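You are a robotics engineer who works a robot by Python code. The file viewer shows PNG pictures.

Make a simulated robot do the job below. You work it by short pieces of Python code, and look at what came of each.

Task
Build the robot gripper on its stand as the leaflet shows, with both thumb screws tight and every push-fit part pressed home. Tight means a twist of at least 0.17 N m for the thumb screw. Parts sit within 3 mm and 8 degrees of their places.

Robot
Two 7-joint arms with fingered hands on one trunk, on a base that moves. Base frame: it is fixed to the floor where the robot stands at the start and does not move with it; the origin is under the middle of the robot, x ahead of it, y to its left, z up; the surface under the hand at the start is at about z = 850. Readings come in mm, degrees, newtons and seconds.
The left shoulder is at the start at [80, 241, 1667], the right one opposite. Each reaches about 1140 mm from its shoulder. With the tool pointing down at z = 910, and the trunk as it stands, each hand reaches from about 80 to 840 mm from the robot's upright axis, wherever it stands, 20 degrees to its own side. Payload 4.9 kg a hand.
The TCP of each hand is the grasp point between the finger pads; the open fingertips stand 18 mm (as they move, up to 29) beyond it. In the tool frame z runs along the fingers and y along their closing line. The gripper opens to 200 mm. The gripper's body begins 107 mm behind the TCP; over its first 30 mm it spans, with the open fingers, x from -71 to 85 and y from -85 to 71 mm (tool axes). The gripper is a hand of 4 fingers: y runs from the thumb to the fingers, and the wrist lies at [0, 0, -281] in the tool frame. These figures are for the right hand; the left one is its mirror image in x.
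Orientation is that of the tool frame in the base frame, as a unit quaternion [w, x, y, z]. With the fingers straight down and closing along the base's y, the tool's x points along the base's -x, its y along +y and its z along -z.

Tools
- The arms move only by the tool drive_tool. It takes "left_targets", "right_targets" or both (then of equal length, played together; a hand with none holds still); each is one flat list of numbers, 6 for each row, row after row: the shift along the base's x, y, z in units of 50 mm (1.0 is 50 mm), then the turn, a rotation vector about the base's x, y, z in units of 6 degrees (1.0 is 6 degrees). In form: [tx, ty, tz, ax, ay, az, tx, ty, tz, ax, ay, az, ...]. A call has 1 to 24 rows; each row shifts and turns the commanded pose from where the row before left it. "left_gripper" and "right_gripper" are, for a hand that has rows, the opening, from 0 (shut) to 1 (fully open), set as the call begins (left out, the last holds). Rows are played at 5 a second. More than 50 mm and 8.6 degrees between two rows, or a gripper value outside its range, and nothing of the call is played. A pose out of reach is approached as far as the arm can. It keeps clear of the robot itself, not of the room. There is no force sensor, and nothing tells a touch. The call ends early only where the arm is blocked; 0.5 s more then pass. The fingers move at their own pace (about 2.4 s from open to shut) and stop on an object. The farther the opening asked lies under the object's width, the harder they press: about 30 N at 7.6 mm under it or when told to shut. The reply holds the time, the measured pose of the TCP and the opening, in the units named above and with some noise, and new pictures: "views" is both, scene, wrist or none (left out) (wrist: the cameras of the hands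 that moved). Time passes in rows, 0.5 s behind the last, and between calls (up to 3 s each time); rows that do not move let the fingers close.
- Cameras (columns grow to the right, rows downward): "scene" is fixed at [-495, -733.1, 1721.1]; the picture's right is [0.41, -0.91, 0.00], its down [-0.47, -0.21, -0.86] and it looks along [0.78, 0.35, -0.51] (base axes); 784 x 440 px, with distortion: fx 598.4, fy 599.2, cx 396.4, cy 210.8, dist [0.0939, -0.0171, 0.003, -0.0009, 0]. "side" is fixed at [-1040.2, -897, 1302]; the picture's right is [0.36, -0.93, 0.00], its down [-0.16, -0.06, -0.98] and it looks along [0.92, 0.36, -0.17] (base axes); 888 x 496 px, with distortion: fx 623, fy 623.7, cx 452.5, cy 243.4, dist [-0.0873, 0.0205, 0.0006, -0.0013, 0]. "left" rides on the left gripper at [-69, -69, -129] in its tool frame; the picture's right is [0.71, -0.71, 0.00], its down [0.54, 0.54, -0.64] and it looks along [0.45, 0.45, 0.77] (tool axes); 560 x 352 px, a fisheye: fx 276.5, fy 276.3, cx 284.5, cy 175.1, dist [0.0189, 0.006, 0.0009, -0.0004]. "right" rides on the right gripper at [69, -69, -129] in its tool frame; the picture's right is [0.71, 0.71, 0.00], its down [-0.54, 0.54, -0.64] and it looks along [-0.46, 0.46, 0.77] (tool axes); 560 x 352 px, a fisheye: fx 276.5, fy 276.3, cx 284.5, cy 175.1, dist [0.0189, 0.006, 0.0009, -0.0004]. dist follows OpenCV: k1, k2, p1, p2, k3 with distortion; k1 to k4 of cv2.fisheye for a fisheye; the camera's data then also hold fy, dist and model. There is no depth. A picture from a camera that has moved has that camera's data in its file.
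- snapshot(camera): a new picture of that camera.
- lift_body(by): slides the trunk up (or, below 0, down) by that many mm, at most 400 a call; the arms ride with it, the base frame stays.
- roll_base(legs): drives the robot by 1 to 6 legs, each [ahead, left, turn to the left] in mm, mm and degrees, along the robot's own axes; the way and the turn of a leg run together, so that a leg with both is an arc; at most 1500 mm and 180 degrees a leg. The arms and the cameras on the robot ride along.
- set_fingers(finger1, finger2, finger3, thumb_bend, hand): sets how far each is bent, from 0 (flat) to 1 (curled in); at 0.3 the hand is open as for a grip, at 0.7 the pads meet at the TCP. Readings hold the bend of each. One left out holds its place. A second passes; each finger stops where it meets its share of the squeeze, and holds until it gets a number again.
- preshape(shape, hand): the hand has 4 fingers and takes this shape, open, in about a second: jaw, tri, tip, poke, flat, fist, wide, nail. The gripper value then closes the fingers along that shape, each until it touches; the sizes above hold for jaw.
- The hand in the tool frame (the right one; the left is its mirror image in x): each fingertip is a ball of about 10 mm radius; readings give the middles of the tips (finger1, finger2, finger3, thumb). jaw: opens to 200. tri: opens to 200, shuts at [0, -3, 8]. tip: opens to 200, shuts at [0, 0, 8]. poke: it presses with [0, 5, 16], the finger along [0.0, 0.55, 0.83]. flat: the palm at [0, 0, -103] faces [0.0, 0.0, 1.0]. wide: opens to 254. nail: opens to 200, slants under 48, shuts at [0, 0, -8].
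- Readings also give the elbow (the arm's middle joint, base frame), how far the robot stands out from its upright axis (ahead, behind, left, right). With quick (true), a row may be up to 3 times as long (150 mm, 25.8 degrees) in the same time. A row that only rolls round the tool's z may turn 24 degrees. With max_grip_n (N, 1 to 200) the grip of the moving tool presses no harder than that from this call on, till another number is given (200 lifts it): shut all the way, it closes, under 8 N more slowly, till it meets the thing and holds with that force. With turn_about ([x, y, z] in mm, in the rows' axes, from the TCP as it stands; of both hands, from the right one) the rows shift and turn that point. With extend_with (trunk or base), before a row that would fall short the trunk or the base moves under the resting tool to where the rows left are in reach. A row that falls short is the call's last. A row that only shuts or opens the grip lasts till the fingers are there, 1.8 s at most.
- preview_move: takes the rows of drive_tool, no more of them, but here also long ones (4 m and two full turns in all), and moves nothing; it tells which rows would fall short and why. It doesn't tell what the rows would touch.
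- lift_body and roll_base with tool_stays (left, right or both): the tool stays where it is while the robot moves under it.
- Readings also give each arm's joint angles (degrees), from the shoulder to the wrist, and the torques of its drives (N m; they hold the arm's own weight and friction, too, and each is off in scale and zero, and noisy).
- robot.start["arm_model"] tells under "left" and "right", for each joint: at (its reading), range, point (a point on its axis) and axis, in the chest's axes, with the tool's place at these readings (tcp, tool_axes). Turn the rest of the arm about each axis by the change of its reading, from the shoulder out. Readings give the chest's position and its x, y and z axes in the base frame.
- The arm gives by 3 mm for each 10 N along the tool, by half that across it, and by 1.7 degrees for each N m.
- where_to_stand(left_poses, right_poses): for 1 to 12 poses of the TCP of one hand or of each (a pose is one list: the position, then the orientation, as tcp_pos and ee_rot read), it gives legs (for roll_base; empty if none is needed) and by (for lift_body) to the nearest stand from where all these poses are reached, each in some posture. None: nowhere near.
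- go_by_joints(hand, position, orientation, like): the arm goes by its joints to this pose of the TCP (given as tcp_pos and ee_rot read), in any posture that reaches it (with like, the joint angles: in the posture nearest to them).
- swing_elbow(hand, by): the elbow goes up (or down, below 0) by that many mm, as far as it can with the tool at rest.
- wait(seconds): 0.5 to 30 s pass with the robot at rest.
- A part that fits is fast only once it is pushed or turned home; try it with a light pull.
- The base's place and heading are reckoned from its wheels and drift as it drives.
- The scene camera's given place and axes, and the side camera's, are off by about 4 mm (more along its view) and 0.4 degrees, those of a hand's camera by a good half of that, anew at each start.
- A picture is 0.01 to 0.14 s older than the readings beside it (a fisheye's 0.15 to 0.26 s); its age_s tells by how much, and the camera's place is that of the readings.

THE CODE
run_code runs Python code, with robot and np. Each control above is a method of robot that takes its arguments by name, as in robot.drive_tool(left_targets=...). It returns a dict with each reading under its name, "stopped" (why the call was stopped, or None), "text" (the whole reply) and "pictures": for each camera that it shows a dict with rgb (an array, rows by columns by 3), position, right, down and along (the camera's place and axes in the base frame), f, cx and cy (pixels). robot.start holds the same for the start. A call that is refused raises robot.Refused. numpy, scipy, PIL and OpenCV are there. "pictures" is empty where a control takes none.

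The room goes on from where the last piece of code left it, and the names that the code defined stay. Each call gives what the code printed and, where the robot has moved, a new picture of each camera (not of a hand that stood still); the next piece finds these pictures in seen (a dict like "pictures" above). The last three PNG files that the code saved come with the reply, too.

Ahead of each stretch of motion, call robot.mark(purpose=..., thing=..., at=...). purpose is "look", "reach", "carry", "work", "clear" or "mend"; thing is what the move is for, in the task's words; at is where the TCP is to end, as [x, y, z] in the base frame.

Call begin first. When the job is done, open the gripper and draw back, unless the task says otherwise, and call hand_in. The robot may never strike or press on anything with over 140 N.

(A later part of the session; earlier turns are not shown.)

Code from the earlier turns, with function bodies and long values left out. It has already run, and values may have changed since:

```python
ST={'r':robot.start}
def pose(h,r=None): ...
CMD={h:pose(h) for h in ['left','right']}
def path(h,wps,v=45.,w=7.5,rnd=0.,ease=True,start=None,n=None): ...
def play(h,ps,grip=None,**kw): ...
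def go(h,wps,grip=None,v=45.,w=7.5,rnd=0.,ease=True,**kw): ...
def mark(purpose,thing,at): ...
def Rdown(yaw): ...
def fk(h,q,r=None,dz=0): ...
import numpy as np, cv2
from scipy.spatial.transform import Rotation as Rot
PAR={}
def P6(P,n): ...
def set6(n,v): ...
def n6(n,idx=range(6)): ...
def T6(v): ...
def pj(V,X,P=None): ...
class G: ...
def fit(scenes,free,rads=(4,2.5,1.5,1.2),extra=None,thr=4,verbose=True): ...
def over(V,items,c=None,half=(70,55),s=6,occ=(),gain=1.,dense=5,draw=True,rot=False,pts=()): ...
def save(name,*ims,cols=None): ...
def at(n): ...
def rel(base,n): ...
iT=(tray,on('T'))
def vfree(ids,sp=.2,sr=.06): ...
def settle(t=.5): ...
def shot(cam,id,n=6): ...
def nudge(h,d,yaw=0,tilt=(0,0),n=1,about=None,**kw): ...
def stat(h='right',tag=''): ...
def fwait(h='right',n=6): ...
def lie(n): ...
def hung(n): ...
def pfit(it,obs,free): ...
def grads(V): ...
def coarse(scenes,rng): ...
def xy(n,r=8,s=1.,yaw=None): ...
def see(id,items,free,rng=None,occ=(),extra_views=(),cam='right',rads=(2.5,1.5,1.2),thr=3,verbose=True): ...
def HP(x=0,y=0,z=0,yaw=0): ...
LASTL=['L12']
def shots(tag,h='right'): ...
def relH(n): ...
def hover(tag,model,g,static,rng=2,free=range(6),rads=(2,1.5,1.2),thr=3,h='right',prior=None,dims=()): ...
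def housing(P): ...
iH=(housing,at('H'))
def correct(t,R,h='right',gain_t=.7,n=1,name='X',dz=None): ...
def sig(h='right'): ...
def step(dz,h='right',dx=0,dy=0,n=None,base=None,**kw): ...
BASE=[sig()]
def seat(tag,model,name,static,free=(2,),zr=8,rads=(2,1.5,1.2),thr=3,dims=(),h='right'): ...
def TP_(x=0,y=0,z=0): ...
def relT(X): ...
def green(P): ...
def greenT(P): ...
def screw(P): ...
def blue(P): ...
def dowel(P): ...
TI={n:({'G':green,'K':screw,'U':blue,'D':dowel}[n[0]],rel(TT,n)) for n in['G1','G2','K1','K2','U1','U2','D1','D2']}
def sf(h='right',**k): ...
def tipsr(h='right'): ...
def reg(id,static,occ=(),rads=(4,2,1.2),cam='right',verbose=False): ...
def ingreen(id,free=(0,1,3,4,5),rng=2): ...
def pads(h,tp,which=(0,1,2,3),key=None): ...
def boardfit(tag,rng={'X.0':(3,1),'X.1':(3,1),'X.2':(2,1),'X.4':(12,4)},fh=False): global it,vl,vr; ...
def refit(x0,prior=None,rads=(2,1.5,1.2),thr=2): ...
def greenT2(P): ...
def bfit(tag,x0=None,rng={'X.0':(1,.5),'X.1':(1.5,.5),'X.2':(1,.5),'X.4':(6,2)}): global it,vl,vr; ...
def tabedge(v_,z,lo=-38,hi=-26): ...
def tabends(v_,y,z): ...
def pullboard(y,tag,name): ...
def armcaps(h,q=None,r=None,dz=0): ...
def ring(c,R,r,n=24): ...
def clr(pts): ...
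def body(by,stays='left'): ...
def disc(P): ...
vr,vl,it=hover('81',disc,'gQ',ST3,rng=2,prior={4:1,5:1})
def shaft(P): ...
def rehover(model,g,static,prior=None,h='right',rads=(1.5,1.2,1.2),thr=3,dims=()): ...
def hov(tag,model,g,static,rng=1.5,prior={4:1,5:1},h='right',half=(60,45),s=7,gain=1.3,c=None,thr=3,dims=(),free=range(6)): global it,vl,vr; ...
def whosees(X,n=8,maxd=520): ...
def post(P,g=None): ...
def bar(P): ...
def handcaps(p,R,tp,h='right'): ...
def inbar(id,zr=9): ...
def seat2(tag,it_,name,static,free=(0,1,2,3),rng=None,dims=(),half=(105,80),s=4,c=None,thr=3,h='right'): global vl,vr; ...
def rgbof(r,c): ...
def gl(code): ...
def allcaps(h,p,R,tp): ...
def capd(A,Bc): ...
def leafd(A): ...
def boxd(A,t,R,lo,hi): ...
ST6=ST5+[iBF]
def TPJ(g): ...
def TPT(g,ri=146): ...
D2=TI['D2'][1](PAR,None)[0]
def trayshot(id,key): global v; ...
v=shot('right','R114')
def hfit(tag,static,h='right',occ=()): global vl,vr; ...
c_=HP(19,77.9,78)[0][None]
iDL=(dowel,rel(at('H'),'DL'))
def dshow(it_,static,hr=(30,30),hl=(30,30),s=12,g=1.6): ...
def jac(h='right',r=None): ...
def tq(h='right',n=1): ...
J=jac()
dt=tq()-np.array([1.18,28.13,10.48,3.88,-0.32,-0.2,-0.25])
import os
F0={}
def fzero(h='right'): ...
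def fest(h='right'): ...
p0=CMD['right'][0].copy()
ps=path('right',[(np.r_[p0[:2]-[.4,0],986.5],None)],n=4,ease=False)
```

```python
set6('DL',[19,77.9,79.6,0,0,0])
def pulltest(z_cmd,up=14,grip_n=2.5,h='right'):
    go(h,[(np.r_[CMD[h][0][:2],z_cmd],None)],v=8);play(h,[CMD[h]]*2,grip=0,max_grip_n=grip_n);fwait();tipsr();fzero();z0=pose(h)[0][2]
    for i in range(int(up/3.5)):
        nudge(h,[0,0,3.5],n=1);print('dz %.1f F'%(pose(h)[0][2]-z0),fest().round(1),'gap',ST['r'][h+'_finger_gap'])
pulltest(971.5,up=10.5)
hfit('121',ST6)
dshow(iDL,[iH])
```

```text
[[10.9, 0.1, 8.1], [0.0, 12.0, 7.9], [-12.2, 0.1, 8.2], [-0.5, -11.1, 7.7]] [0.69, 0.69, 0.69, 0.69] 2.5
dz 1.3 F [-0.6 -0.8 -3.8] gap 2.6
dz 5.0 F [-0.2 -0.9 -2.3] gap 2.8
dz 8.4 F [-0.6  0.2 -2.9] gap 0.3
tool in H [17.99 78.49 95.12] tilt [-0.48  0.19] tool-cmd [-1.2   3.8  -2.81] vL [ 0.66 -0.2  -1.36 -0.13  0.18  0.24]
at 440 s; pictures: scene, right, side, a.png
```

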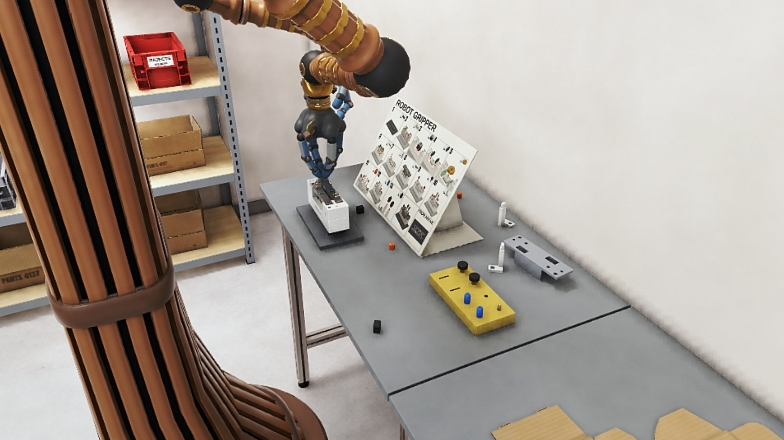

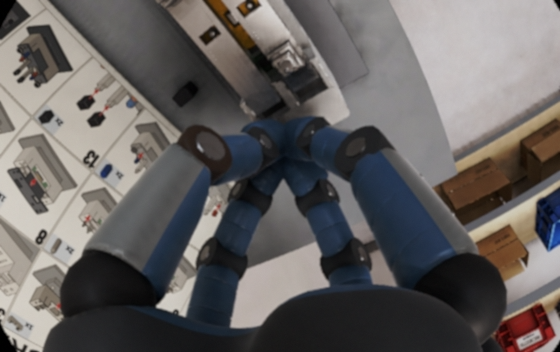

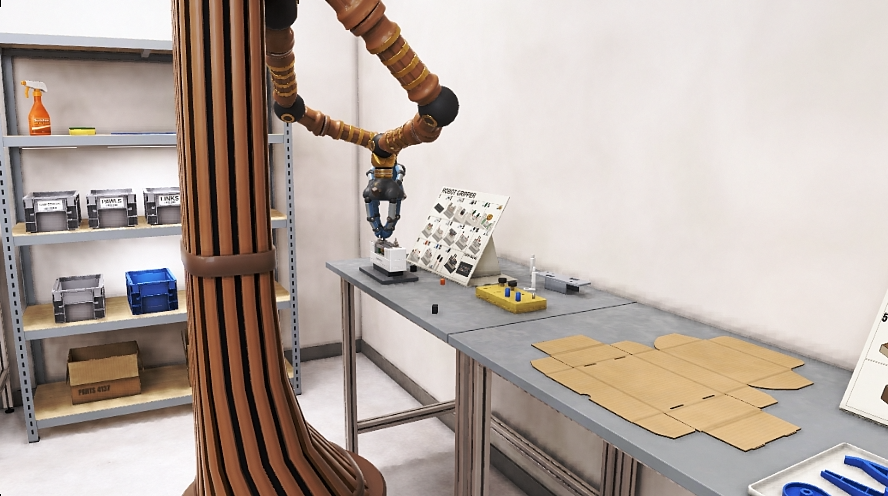

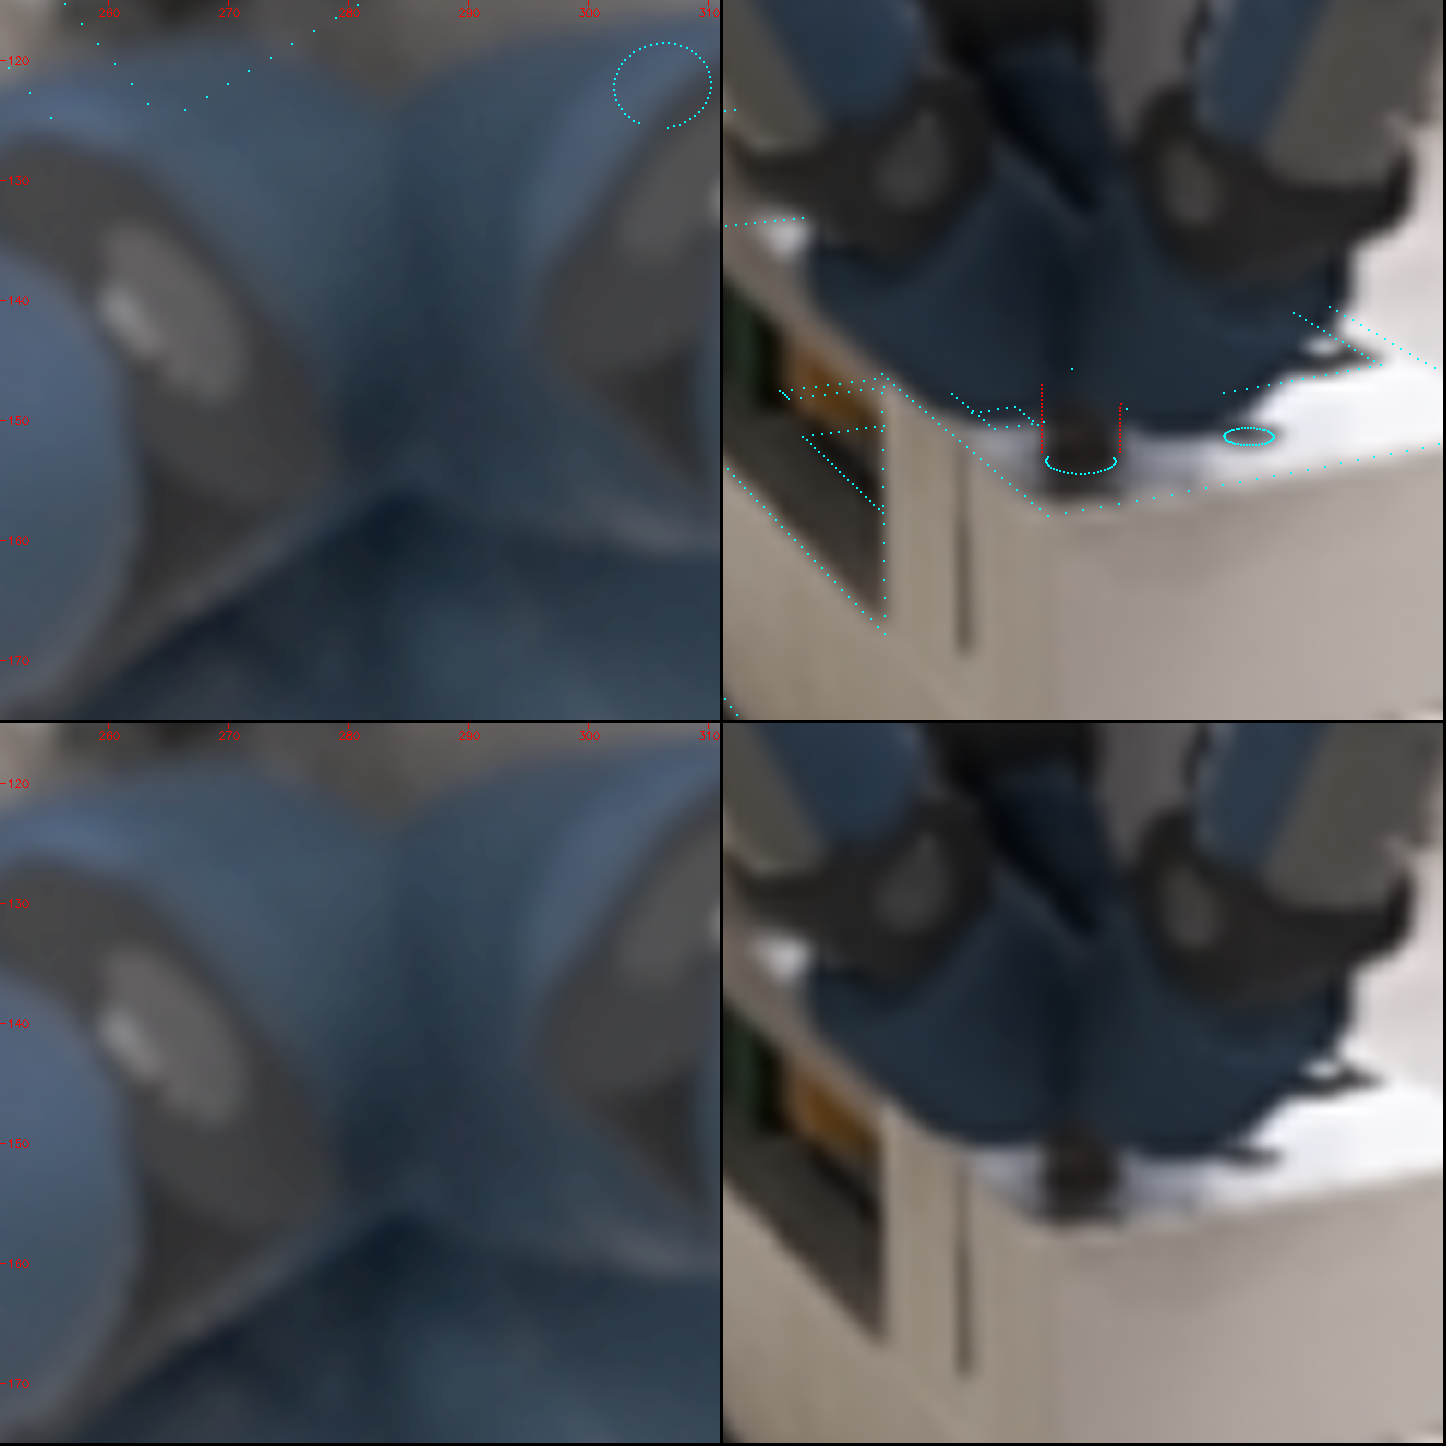

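```python
mark('reach','second dowel',D2)
p0,R0=CMD['right'];tg=np.r_[D2[:2]+[.65,-.25],897]
pR=path('right',[(p0+[0,0,33],R0),([600,190,1015],Rdown(72)),([tg[0]-8,tg[1]+12,965],Rdown(45)),(tg+[0,0,22],Rdown(45))],rnd=.9)
pR+=path('right',[(tg,Rdown(45))],start=pR[-1],n=2,ease=False)
print([(x[0].round(0).tolist(),round(leafd(allcaps('right',*x,TPJ(22))))) for i,x in enumerate(pR)])
play('right',pR,grip=22/200,max_grip_n=200);settle();stat();tipsr()
S_=trayshot('R122','D2')
c_=pj(v,D2[None])[0]
vl=shot('left','L122',10);set6('v_L122',P6(PAR,'v_'+LASTL[0]));fit([(vl,ST6)],vfree(['L122'],2,.3),rads=(2,1.3),verbose=False);LASTL[0]='L122'
cb=pj(vl,HP(19,77.9,75)[0][None])[0]
save('b.png',over(v,[TI['D2'],iT],half=(30,30),s=10,c=c_,gain=1.5),over(vl,[iDL,iH],half=(25,25),s=12,c=cb,rot=True),over(vl,[iDL,iH],half=(25,25),s=12,c=cb,rot=True,draw=False))
```

```text
[([554.0, 528.0, 1001.0], 137), ([558.0, 498.0, 1014.0], 140), ([564.0, 457.0, 1015.0], 136), ([570.0, 415.0, 1015.0], 132), ([575.0, 373.0, 1015.0], 128), ([581.0, 330.0, 1015.0], 124), ([587.0, 288.0, 1015.0], 120), ([592.0, 246.0, 1015.0], 116), ([600.0, 204.0, 1014.0], 113), ([614.0, 165.0, 1009.0], 115), ([634.0, 127.0, 1002.0], 107), ([654.0, 91.0, 994.0], 100), ([674.0, 54.0, 987.0], 111), ([694.0, 17.0, 979.0], 136), ([714.0, -20.0, 971.0], 170), ([729.0, -48.0, 952.0], 200), ([737.0, -60.0, 929.0], 213), ([739.0, -63.0, 919.0], 215), ([739.0, -63.0, 908.0], 214), ([739.0, -63.0, 897.0], 213)]
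 t 445.4 cmd [738.54 -62.94 897.  ] err [ 0.35  1.91 -1.4 ] rot [-0.  -0.1 -0.1] gap 22.8 tq [ 1.   28.94  9.9   1.98 -0.28 -0.2  -0.3 ]
[[21.2, -0.2, 8.3], [0.2, 21.5, 7.5], [-21.3, -0.2, 7.7], [0.0, -21.1, 8.5]] [0.66, 0.66, 0.66, 0.65] 22.8
tool-cmd [-1.24 -0.22 -1.63] part-tool [ 0.59  0.47 -7.31]
at 445 s; pictures: scene, right, side, b.png
```

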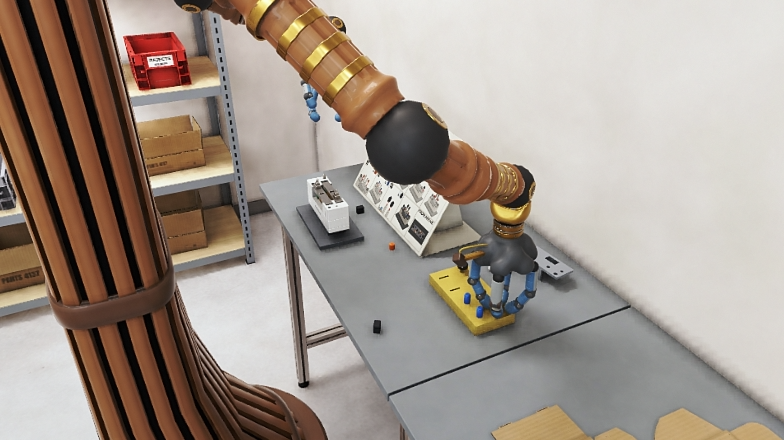

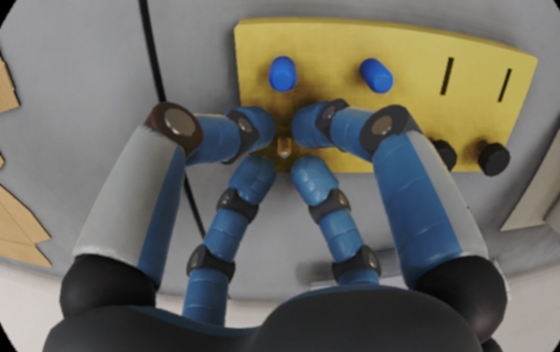

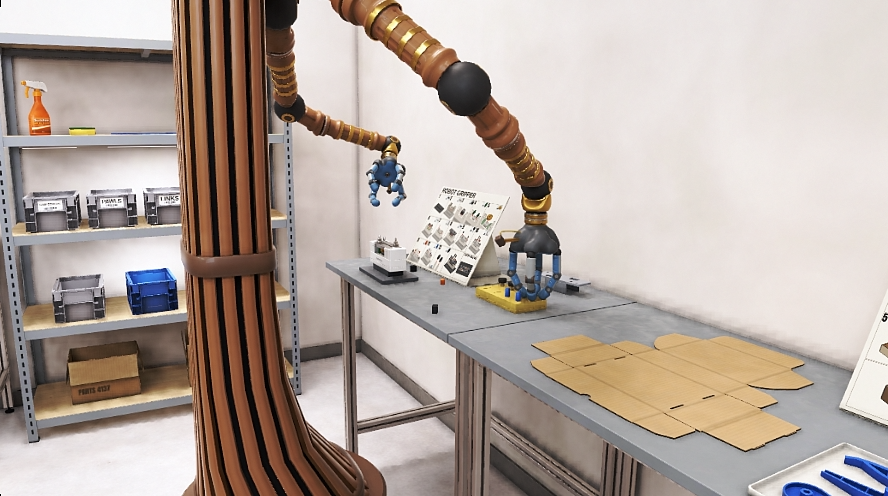

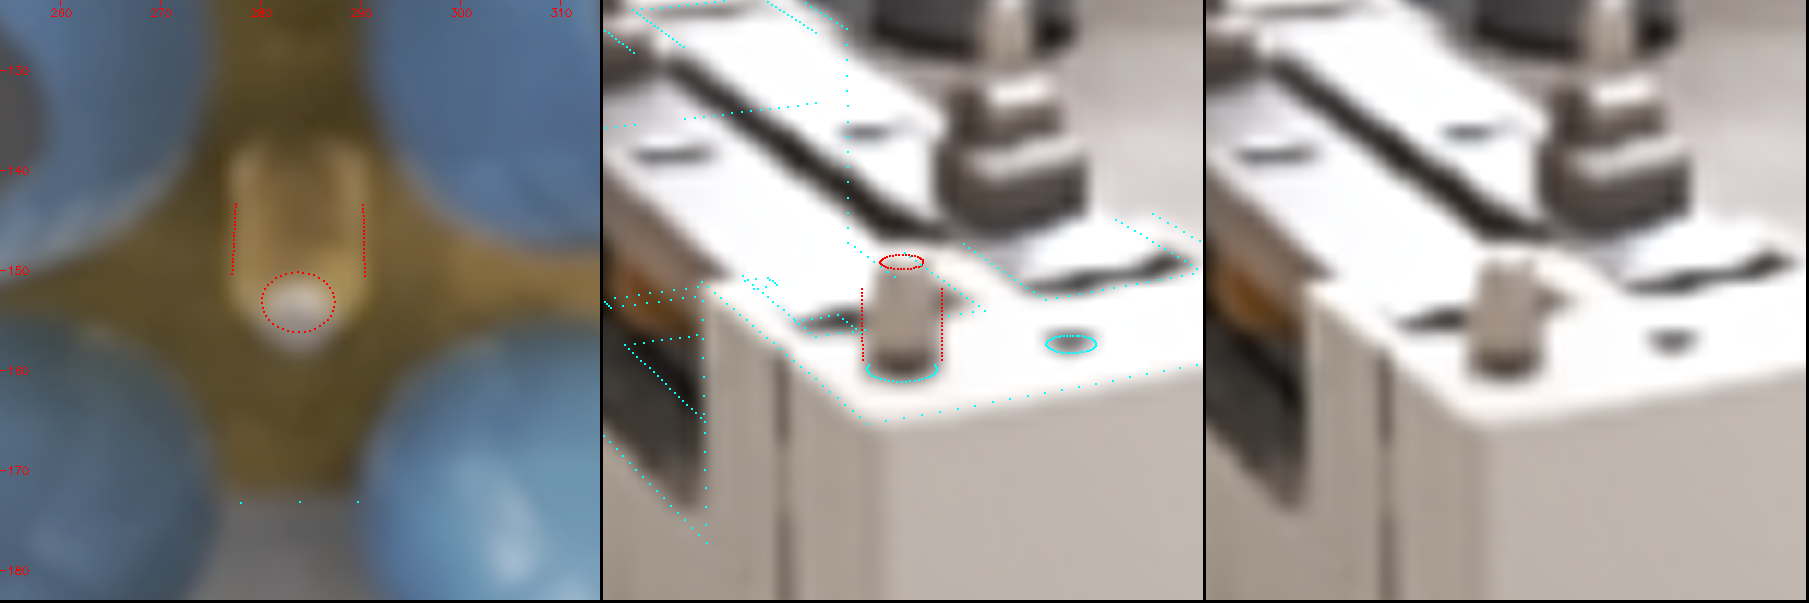

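```python
BASE[0]=sig();step(-4,dx=.4,dy=.5,n=2)
play('right',[CMD['right']]*2,grip=0,max_grip_n=6);fwait();tipsr()
mark('carry','second dowel',HP(-19,-77.9,85)[0])
p0=CMD['right'][0];ps=path('right',[(p0+[0,0,14],None)],n=4,ease=False)
tgt=HP(-19,-77.9,100.5)[0]-[0,2.4,-2.0]
pR=path('right',[(p0+[0,0,70],Rdown(45)),([600,130,1005],Rdown(20)),([tgt[0]+2,tgt[1]-8,1010],Rdown(-10)),(tgt,Rdown(-10))],rnd=1.0,start=ps[-1])
print(min(leafd(allcaps('right',*x,TPJ(2))) for x in pR))
play('right',ps+pR);settle();stat();tipsr()
ST7=ST6+[iDL];hfit('123',ST7)
c_=HP(-19,-77.9,78)[0][None]
save('a.png',over(vr,ST7,half=(110,85),s=4,c=pj(vr,c_)[0]-[0,30],gain=1.3),over(vl,[iH],half=(40,34),s=10,c=pj(vl,c_)[0],rot=True),over(vl,ST7,half=(40,34),s=10,c=pj(vl,c_)[0],rot=True,draw=False),cols=2)
```

```text
cmdz 893.0 z 895.5 yield 3.9 F 1.5 gap 23.1 xyerr [-1.19  1.37] tips [-0.9 19.4  7.5] [  0.  -21.1   8.5]
[[11.3, 0.3, 6.4], [-0.1, 12.3, 6.7], [-10.8, -0.4, 7.0], [0.0, -10.9, 7.2]] [0.7, 0.7, 0.7, 0.69] 6.9
124.44720101081907
 t 453.0 cmd [514.19 374.08 986.57] err [-0.49  2.53 -2.07] rot [-0.2 -0.   0.1] gap 5.2 tq [ 1.31  5.93  5.65  7.3  -0.19 -0.04 -0.26]
[[11.3, 0.3, 6.4], [-0.1, 12.3, 6.7], [-10.3, 0.1, 7.5], [0.2, -9.6, 8.4]] [0.7, 0.7, 0.7, 0.69] 5.2
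tool in H [-19.84 -77.57 100.37] tilt [ 0.21 -0.46] tool-cmd [-0.83  2.73 -2.13] vL [ 0.13 -0.67 -1.93 -0.16  0.21  0.26]
at 453 s; pictures: scene, right, side, a.png
```

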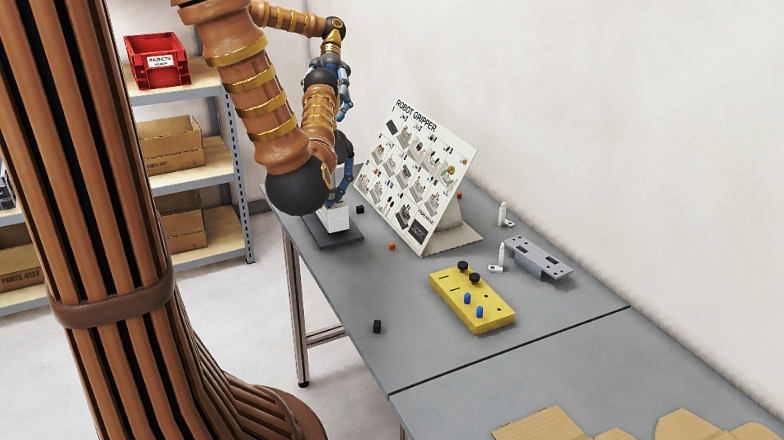

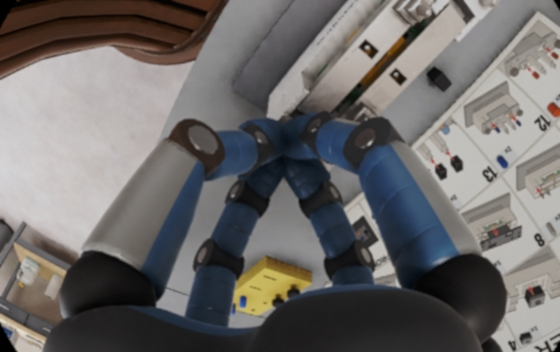

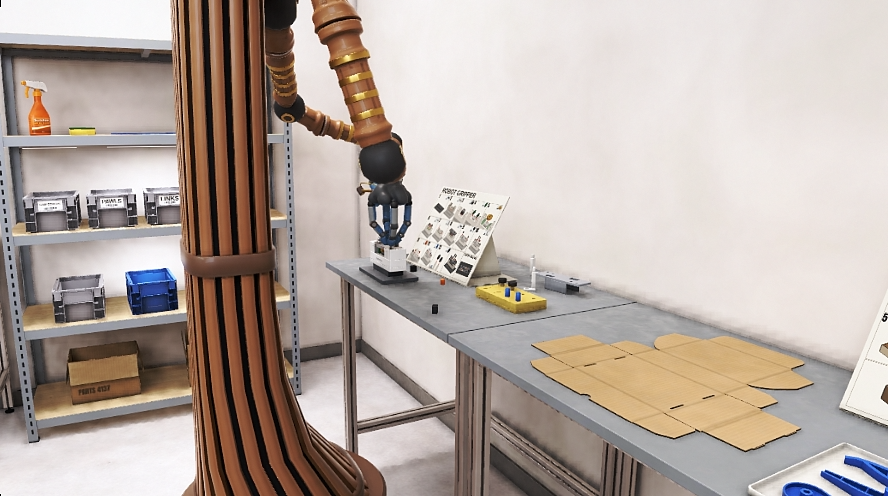

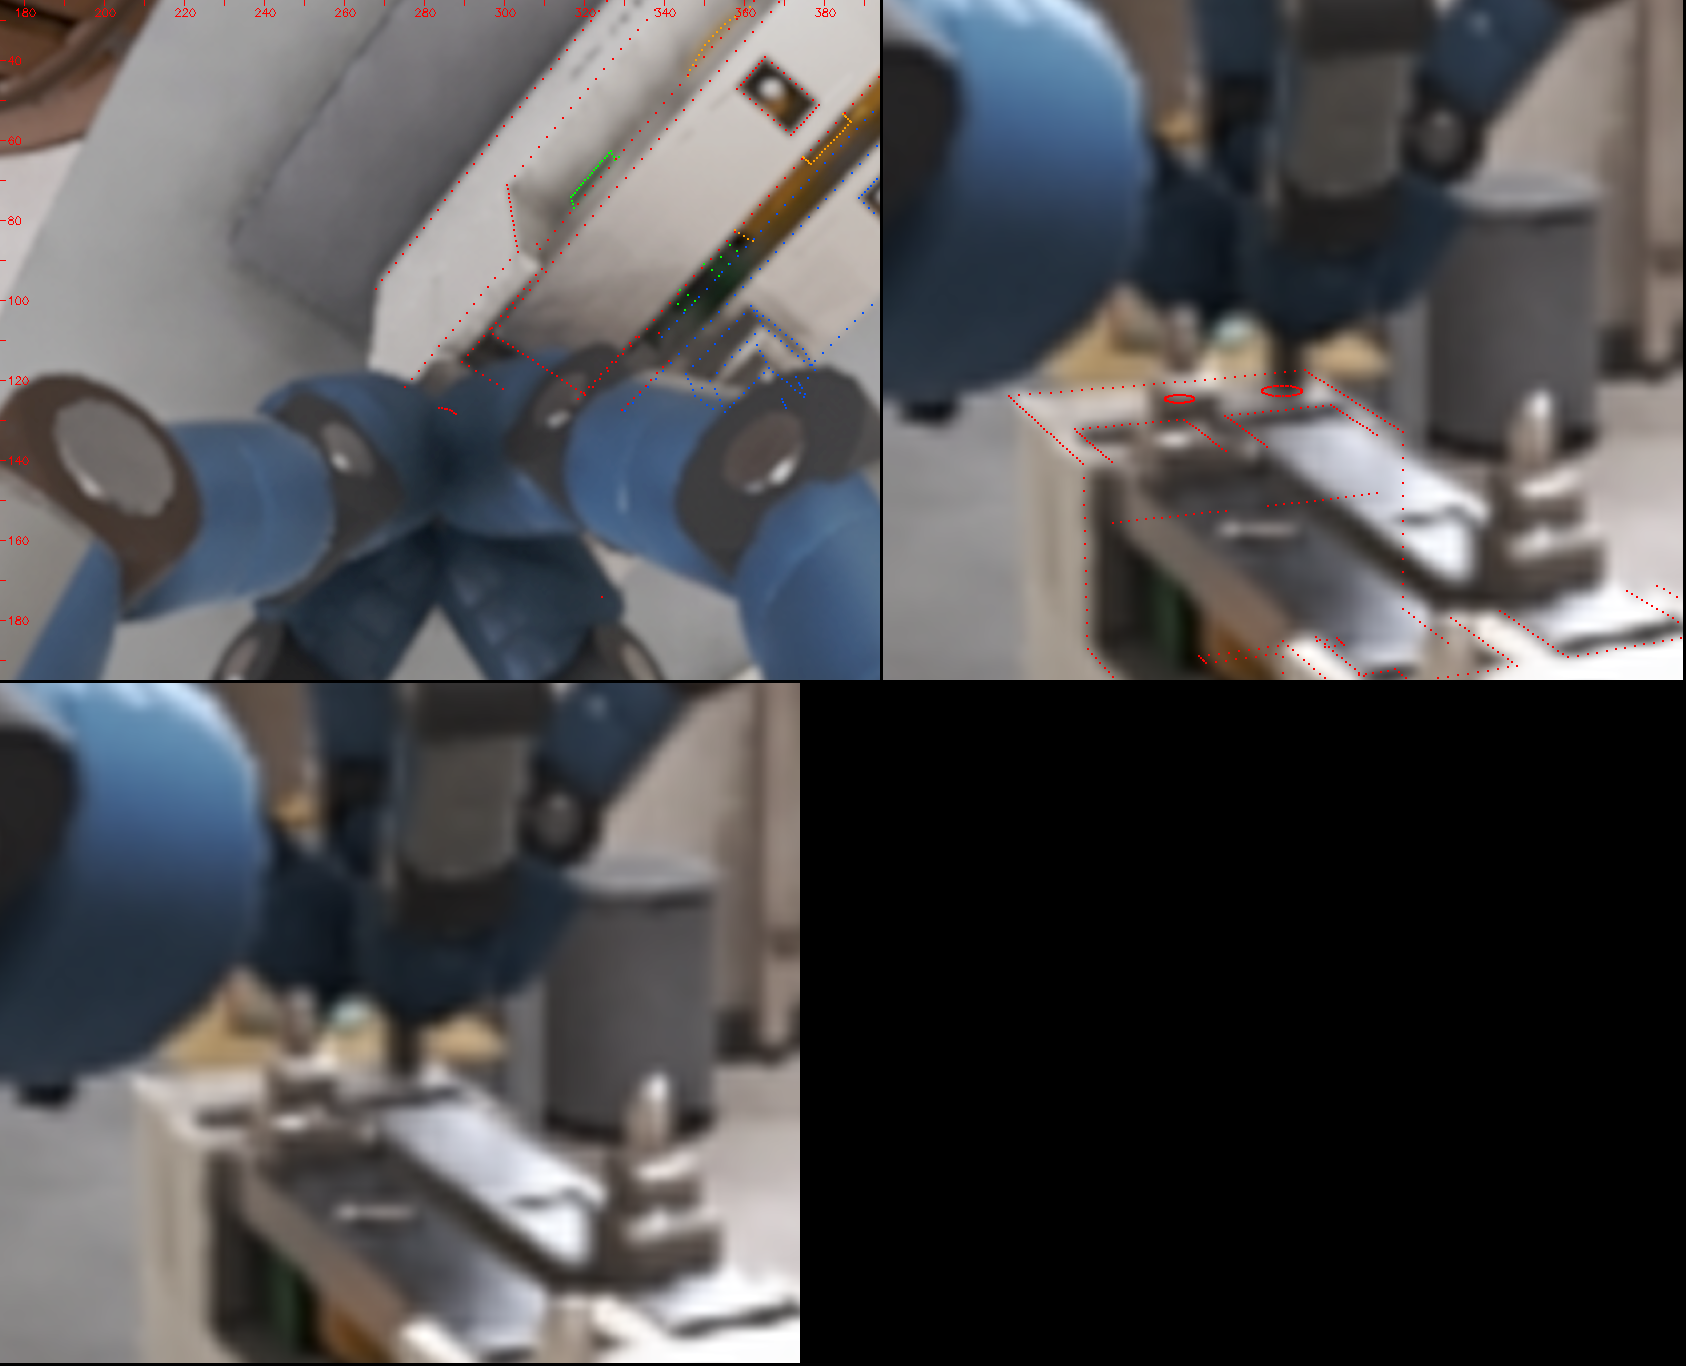

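```python
def st(dz,dx=0,dy=0,n=None,h='right',yaw=0,**kw):
    nudge(h,[dx,dy,dz],yaw=yaw,n=n or max(1,int(abs(dz)/3.5+.5)),**kw);p=pose(h)[0];F=fest(h);tp=np.array(ST['r'][h+'_fingertips'])
    print('cmdz %.1f z %.1f yield %.1f F %s gap %.1f xyerr %s'%(CMD[h][0][2],p[2],p[2]-CMD[h][0][2],F.round(1),ST['r'][h+'_finger_gap'],(p-CMD[h][0])[:2].round(1)));return F[2]
fzero();st(-2,dx=.9,dy=-.3,n=1);st(-7,n=2)
mark('work','second dowel',HP(-19,-77.9,85)[0])
for i in range(4):
    F=st(-3.5,n=1)
    if F>10: break
hfit('124',ST7)
save('a.png',over(vr,ST7,half=(30,30),s=12,c=(283,155),gain=2,draw=False),over(vl,[iH],half=(40,30),s=12,c=pj(vl,c_)[0],rot=True,draw=False),cols=2)
```

```text
cmdz 984.6 z 983.8 yield -0.8 F [-0.4  0.   0.4] gap 5.6 xyerr [-1.2  2.2]
cmdz 977.6 z 978.4 yield 0.8 F [0.5 0.  3. ] gap 6.5 xyerr [-1.4  2.6]
cmdz 974.1 z 976.2 yield 2.1 F [ 0.1 -0.3  6. ] gap 6.9 xyerr [-1.7  2.2]
cmdz 970.6 z 974.4 yield 3.8 F [-0.6 -0.9 10.5] gap 7.5 xyerr [-1.5  2.3]
tool in H [-19.09 -78.74  89.84] tilt [ 0.21 -0.43] tool-cmd [-1.    1.86  3.34] vL [-0.67 -1.4  -1.81 -0.15  0.17  0.33]
at 456 s; pictures: scene, right, side, a.png
```

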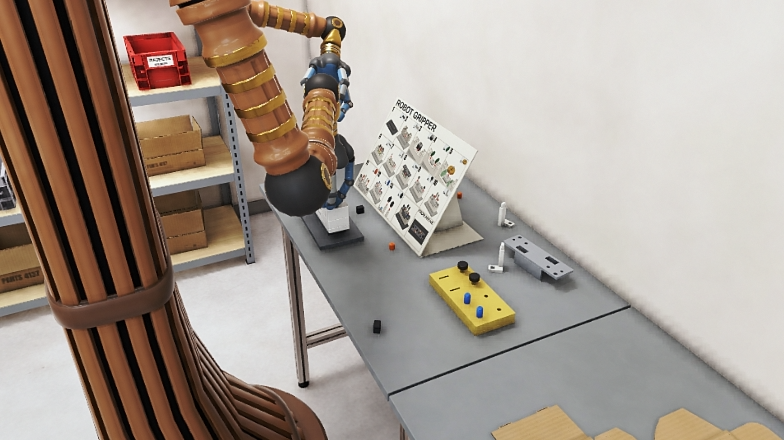

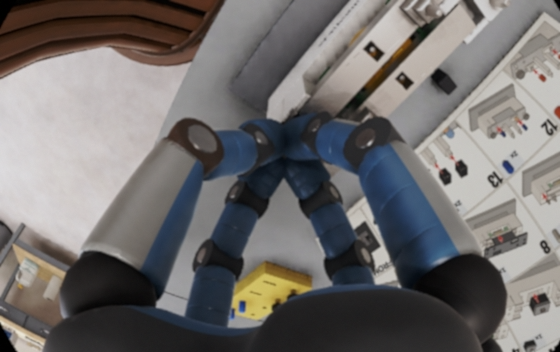

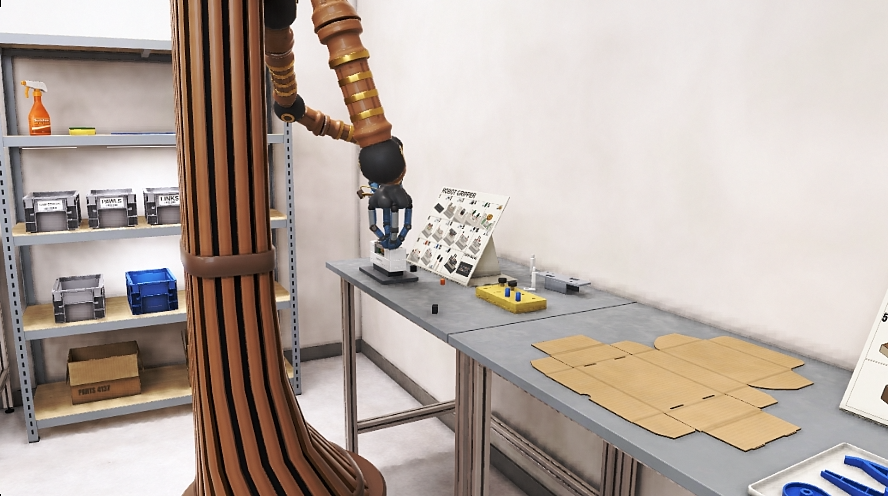

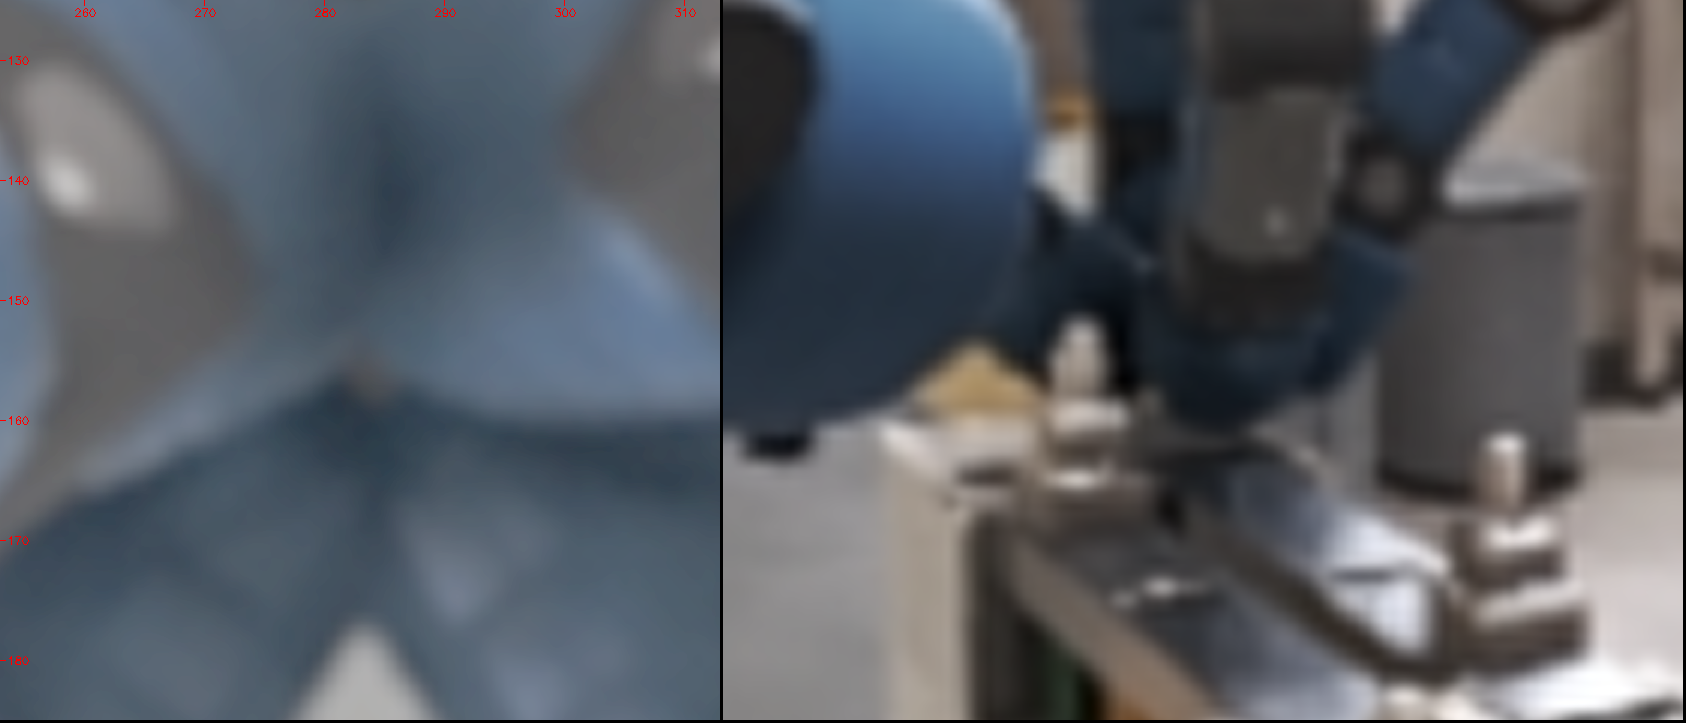

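```python
ps=path('right',[(CMD['right'][0]+[0,.6,4.5],None)],n=2,ease=False)
play('right',ps+[ps[-1]],grip=15/200,max_grip_n=200)
go('right',[(np.r_[CMD['right'][0][:2],989],None)],v=8)
hfit('125',ST7)
set6('DR',[-19,-77.9,83,0,0,0]);iDR=(dowel,rel(at('H'),'DR'));dshow(iDR,[iH])
```

```text
tool in H [-20.15 -77.99  99.95] tilt [ 0.21 -0.52] tool-cmd [-2.05  2.02 -4.98] vL [-0.38 -0.34 -2.66 -0.29  0.19  0.37]
at 458 s; pictures: scene, right, side, a.png
```

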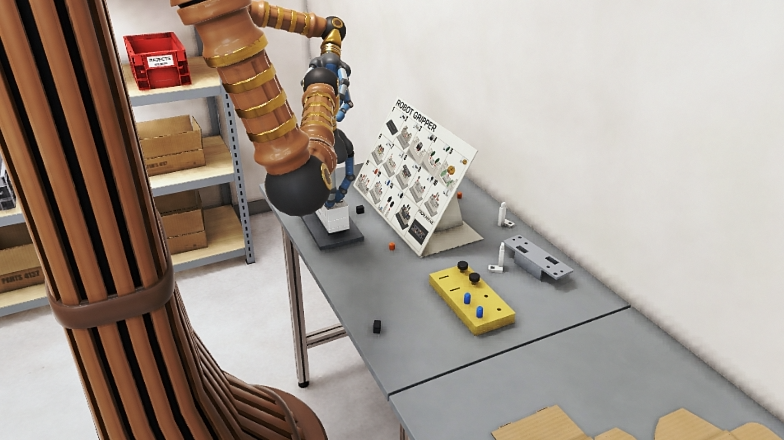

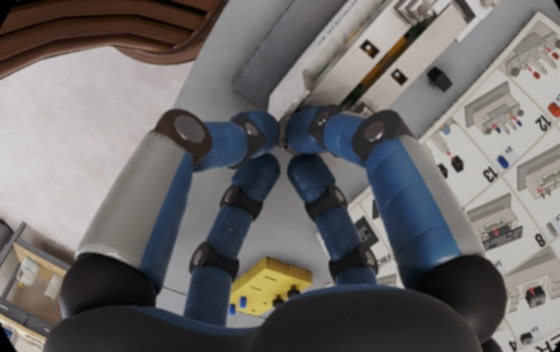

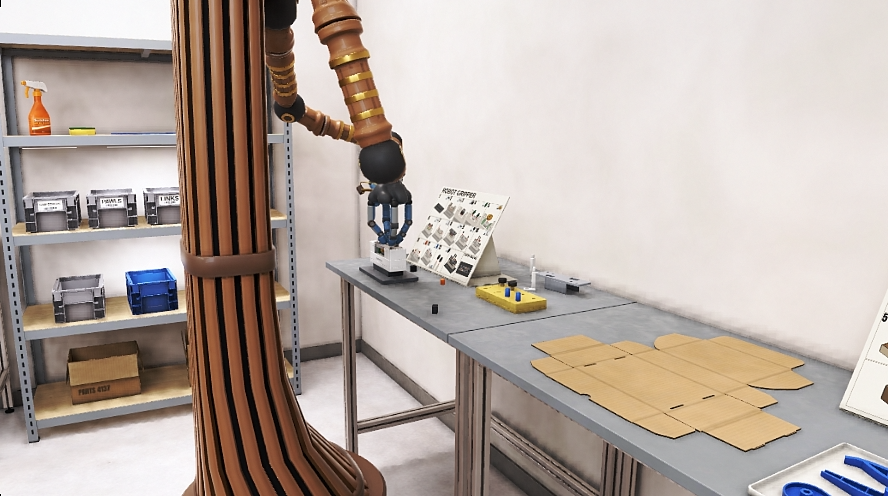

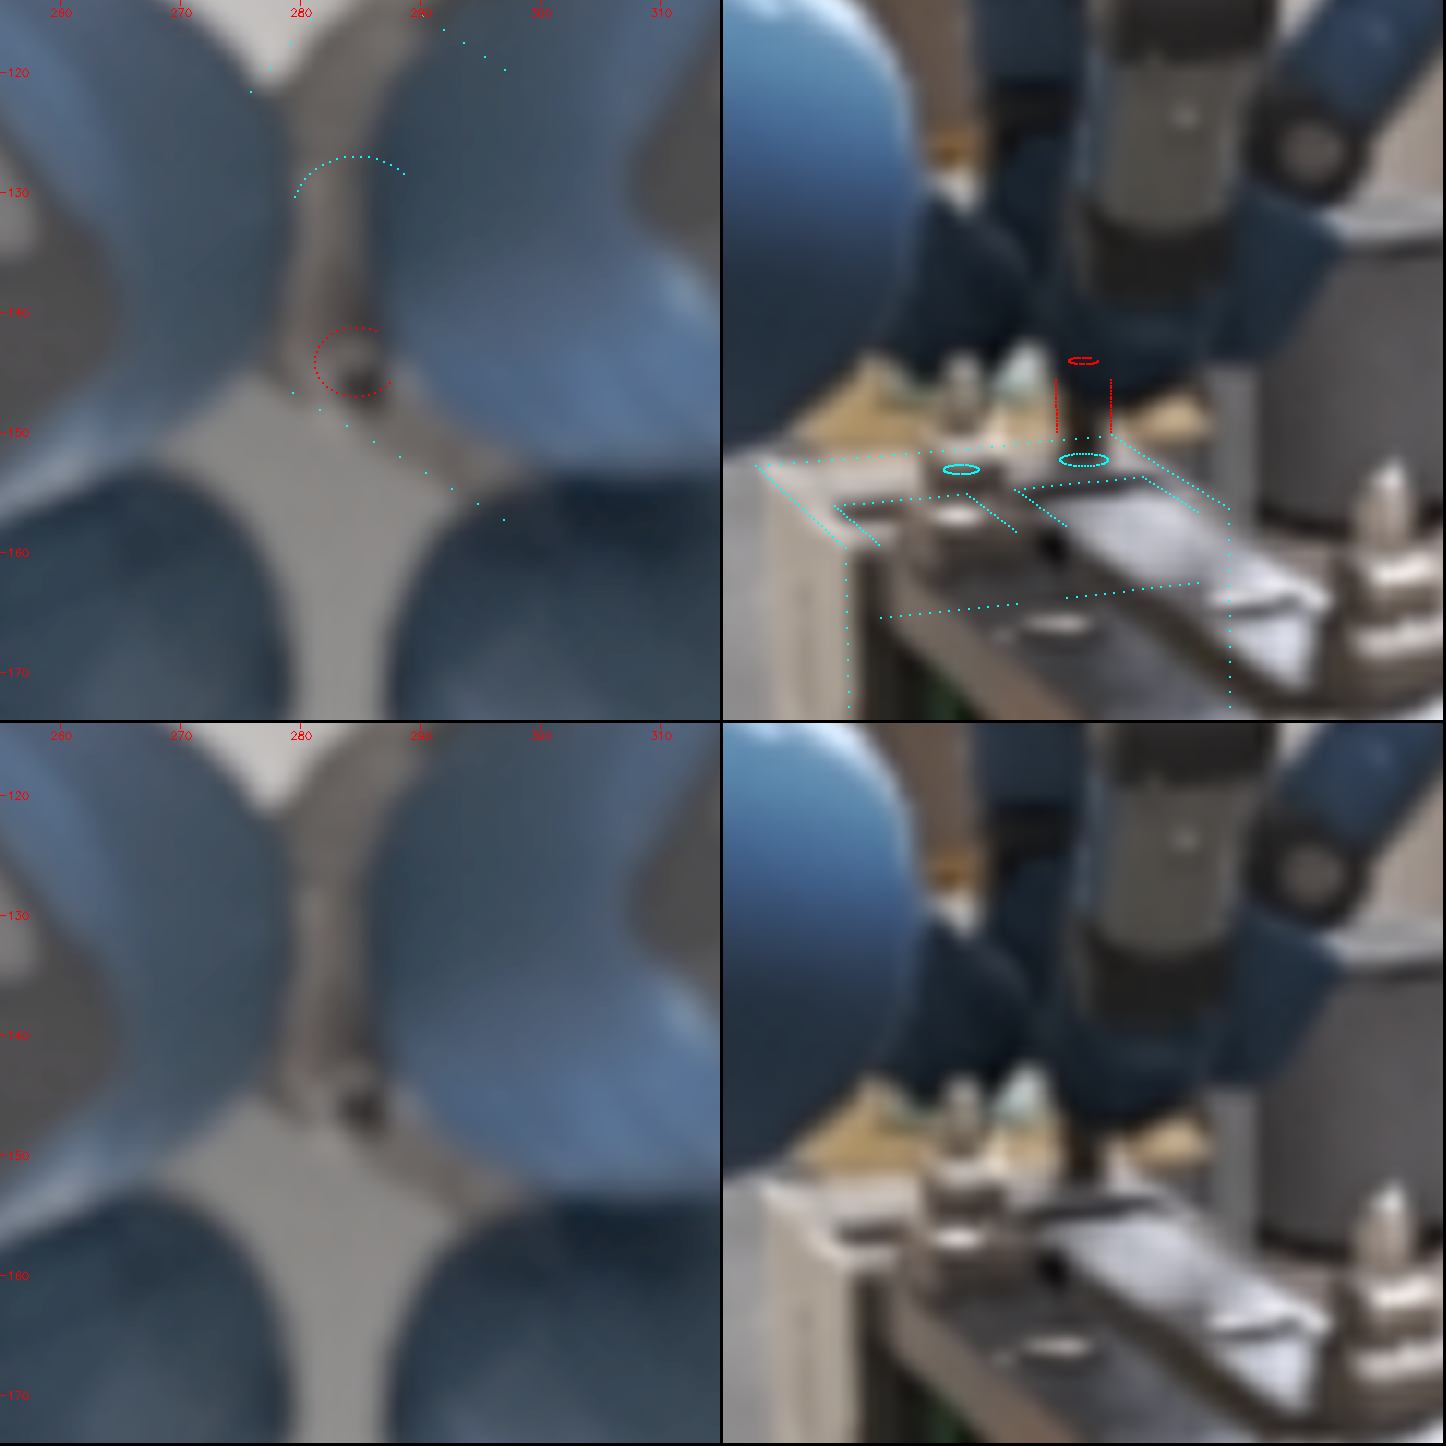

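```python
ps=path('right',[(CMD['right'][0]+[1,0,2],None)],n=1,ease=False)
play('right',ps+ps,grip=0.0,max_grip_n=200);fwait();tipsr();fzero()
st(-9,n=3)
for i in range(6):
    F=st(-3.5,n=1)
    if F>26: break
hfit('126',ST7)
```

```text
[[9.9, 1.1, 9.0], [-0.4, 9.7, 9.0], [-9.9, 0.7, 8.8], [-0.2, -8.0, 7.7]] [0.69, 0.7, 0.69, 0.7] 0.0
cmdz 982.0 z 983.6 yield 1.6 F [-0.4 -0.8  2.4] gap 0.0 xyerr [-1.3  3.9]
cmdz 978.5 z 979.9 yield 1.4 F [-1.2  0.4  6.6] gap 0.0 xyerr [-1.   3.2]
cmdz 975.0 z 978.9 yield 3.9 F [-1.3 -0.9  9.7] gap 0.0 xyerr [-1.2  1.9]
cmdz 971.5 z 978.2 yield 6.7 F [-1.3 -1.9 16.7] gap 0.0 xyerr [-1.2  2.4]
cmdz 968.0 z 977.7 yield 9.7 F [-1.5 -2.  22.5] gap 0.0 xyerr [-1.2  2.5]
cmdz 964.5 z 977.7 yield 13.2 F [ 0.3 -1.7 28.9] gap 0.0 xyerr [-1.   3.2]
tool in H [-18.37 -77.37  92.87] tilt [ 0.34 -0.27] tool-cmd [-1.27  2.62 12.44] vL [ 0.52 -1.4  -2.56 -0.2   0.12  0.2 ]
at 464 s; pictures: scene, right, side
```

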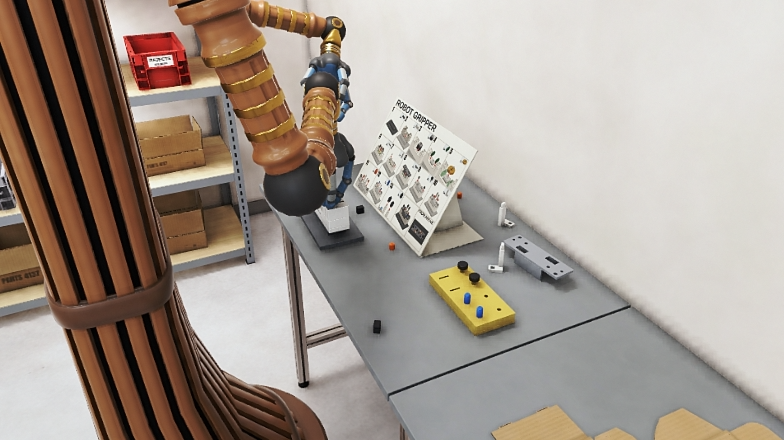

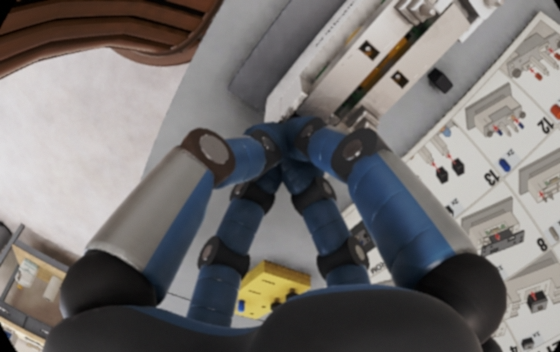

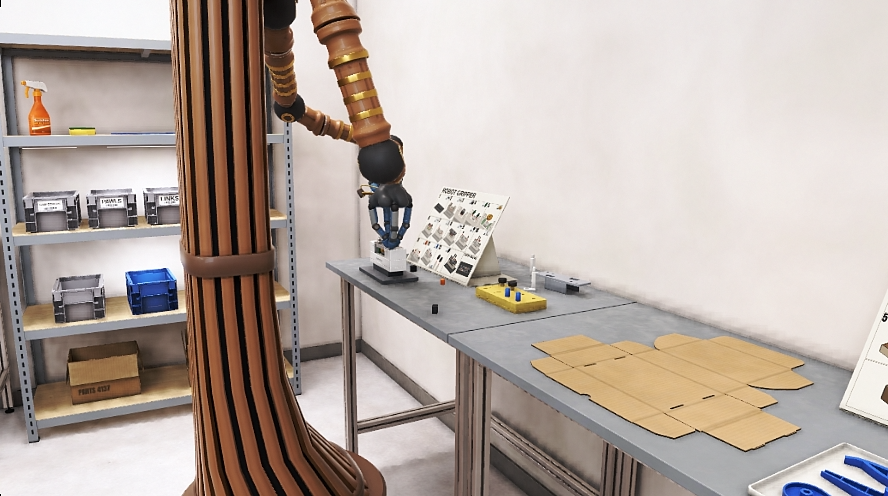

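```python
ps=path('right',[(np.r_[CMD['right'][0][:2],982],None)],n=4,ease=False)
play('right',ps);play('right',[CMD['right']]*1,grip=17/200);fwait();tipsr()
pulltest(971.5,up=10.5)
```

```text
[[18.2, -0.2, 7.7], [-0.2, 17.8, 7.9], [-17.7, 0.3, 8.6], [0.3, -18.0, 7.9]] [0.67, 0.67, 0.67, 0.66] 17.8
[[11.5, 0.0, 8.2], [0.1, 10.0, 8.3], [-11.1, -0.1, 8.0], [-0.7, -11.8, 9.5]] [0.69, 0.7, 0.7, 0.7] 2.9
dz 0.7 F [-0.3 -0.9 -4.1] gap 2.8
dz 4.7 F [-0.4  0.6 -3.1] gap 2.6
dz 9.5 F [ 0.1 -0.  -3.4] gap 1.9
at 471 s; pictures: scene, right, side
```

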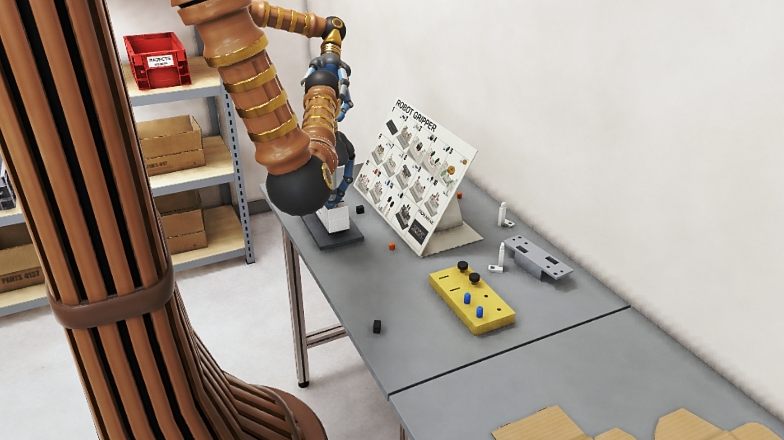

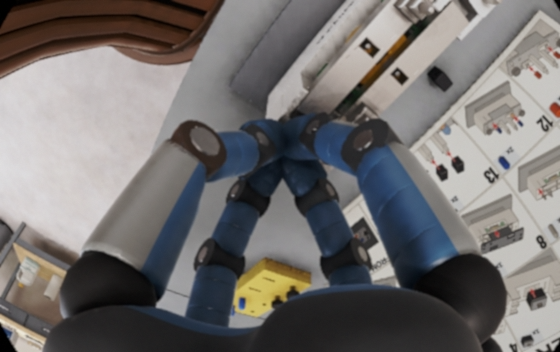

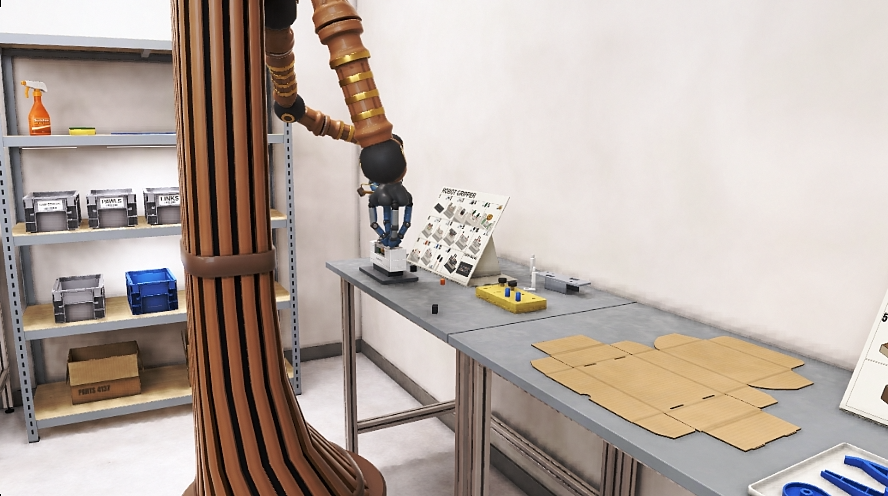

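```python
mark('reach','cover',T6(P6(PAR,'C0'))[0])
go('right',[(CMD['right'][0]+[4,-10,36],Rdown(-6))],v=14,grip=40/200,max_grip_n=200)
hfit('127',ST7);set6('DR',[-19,-77.9,79.6,0,0,0]);dshow(iDR,[iH],g=1.2)
```

```text
tool in H [-13.21 -88.1  131.47] tilt [ 0.1  -0.25] tool-cmd [-0.23  1.83 -2.46] vL [-0.58 -1.14 -1.64 -0.21  0.17  0.05]
at 473 s; pictures: scene, right, side, a.png
```

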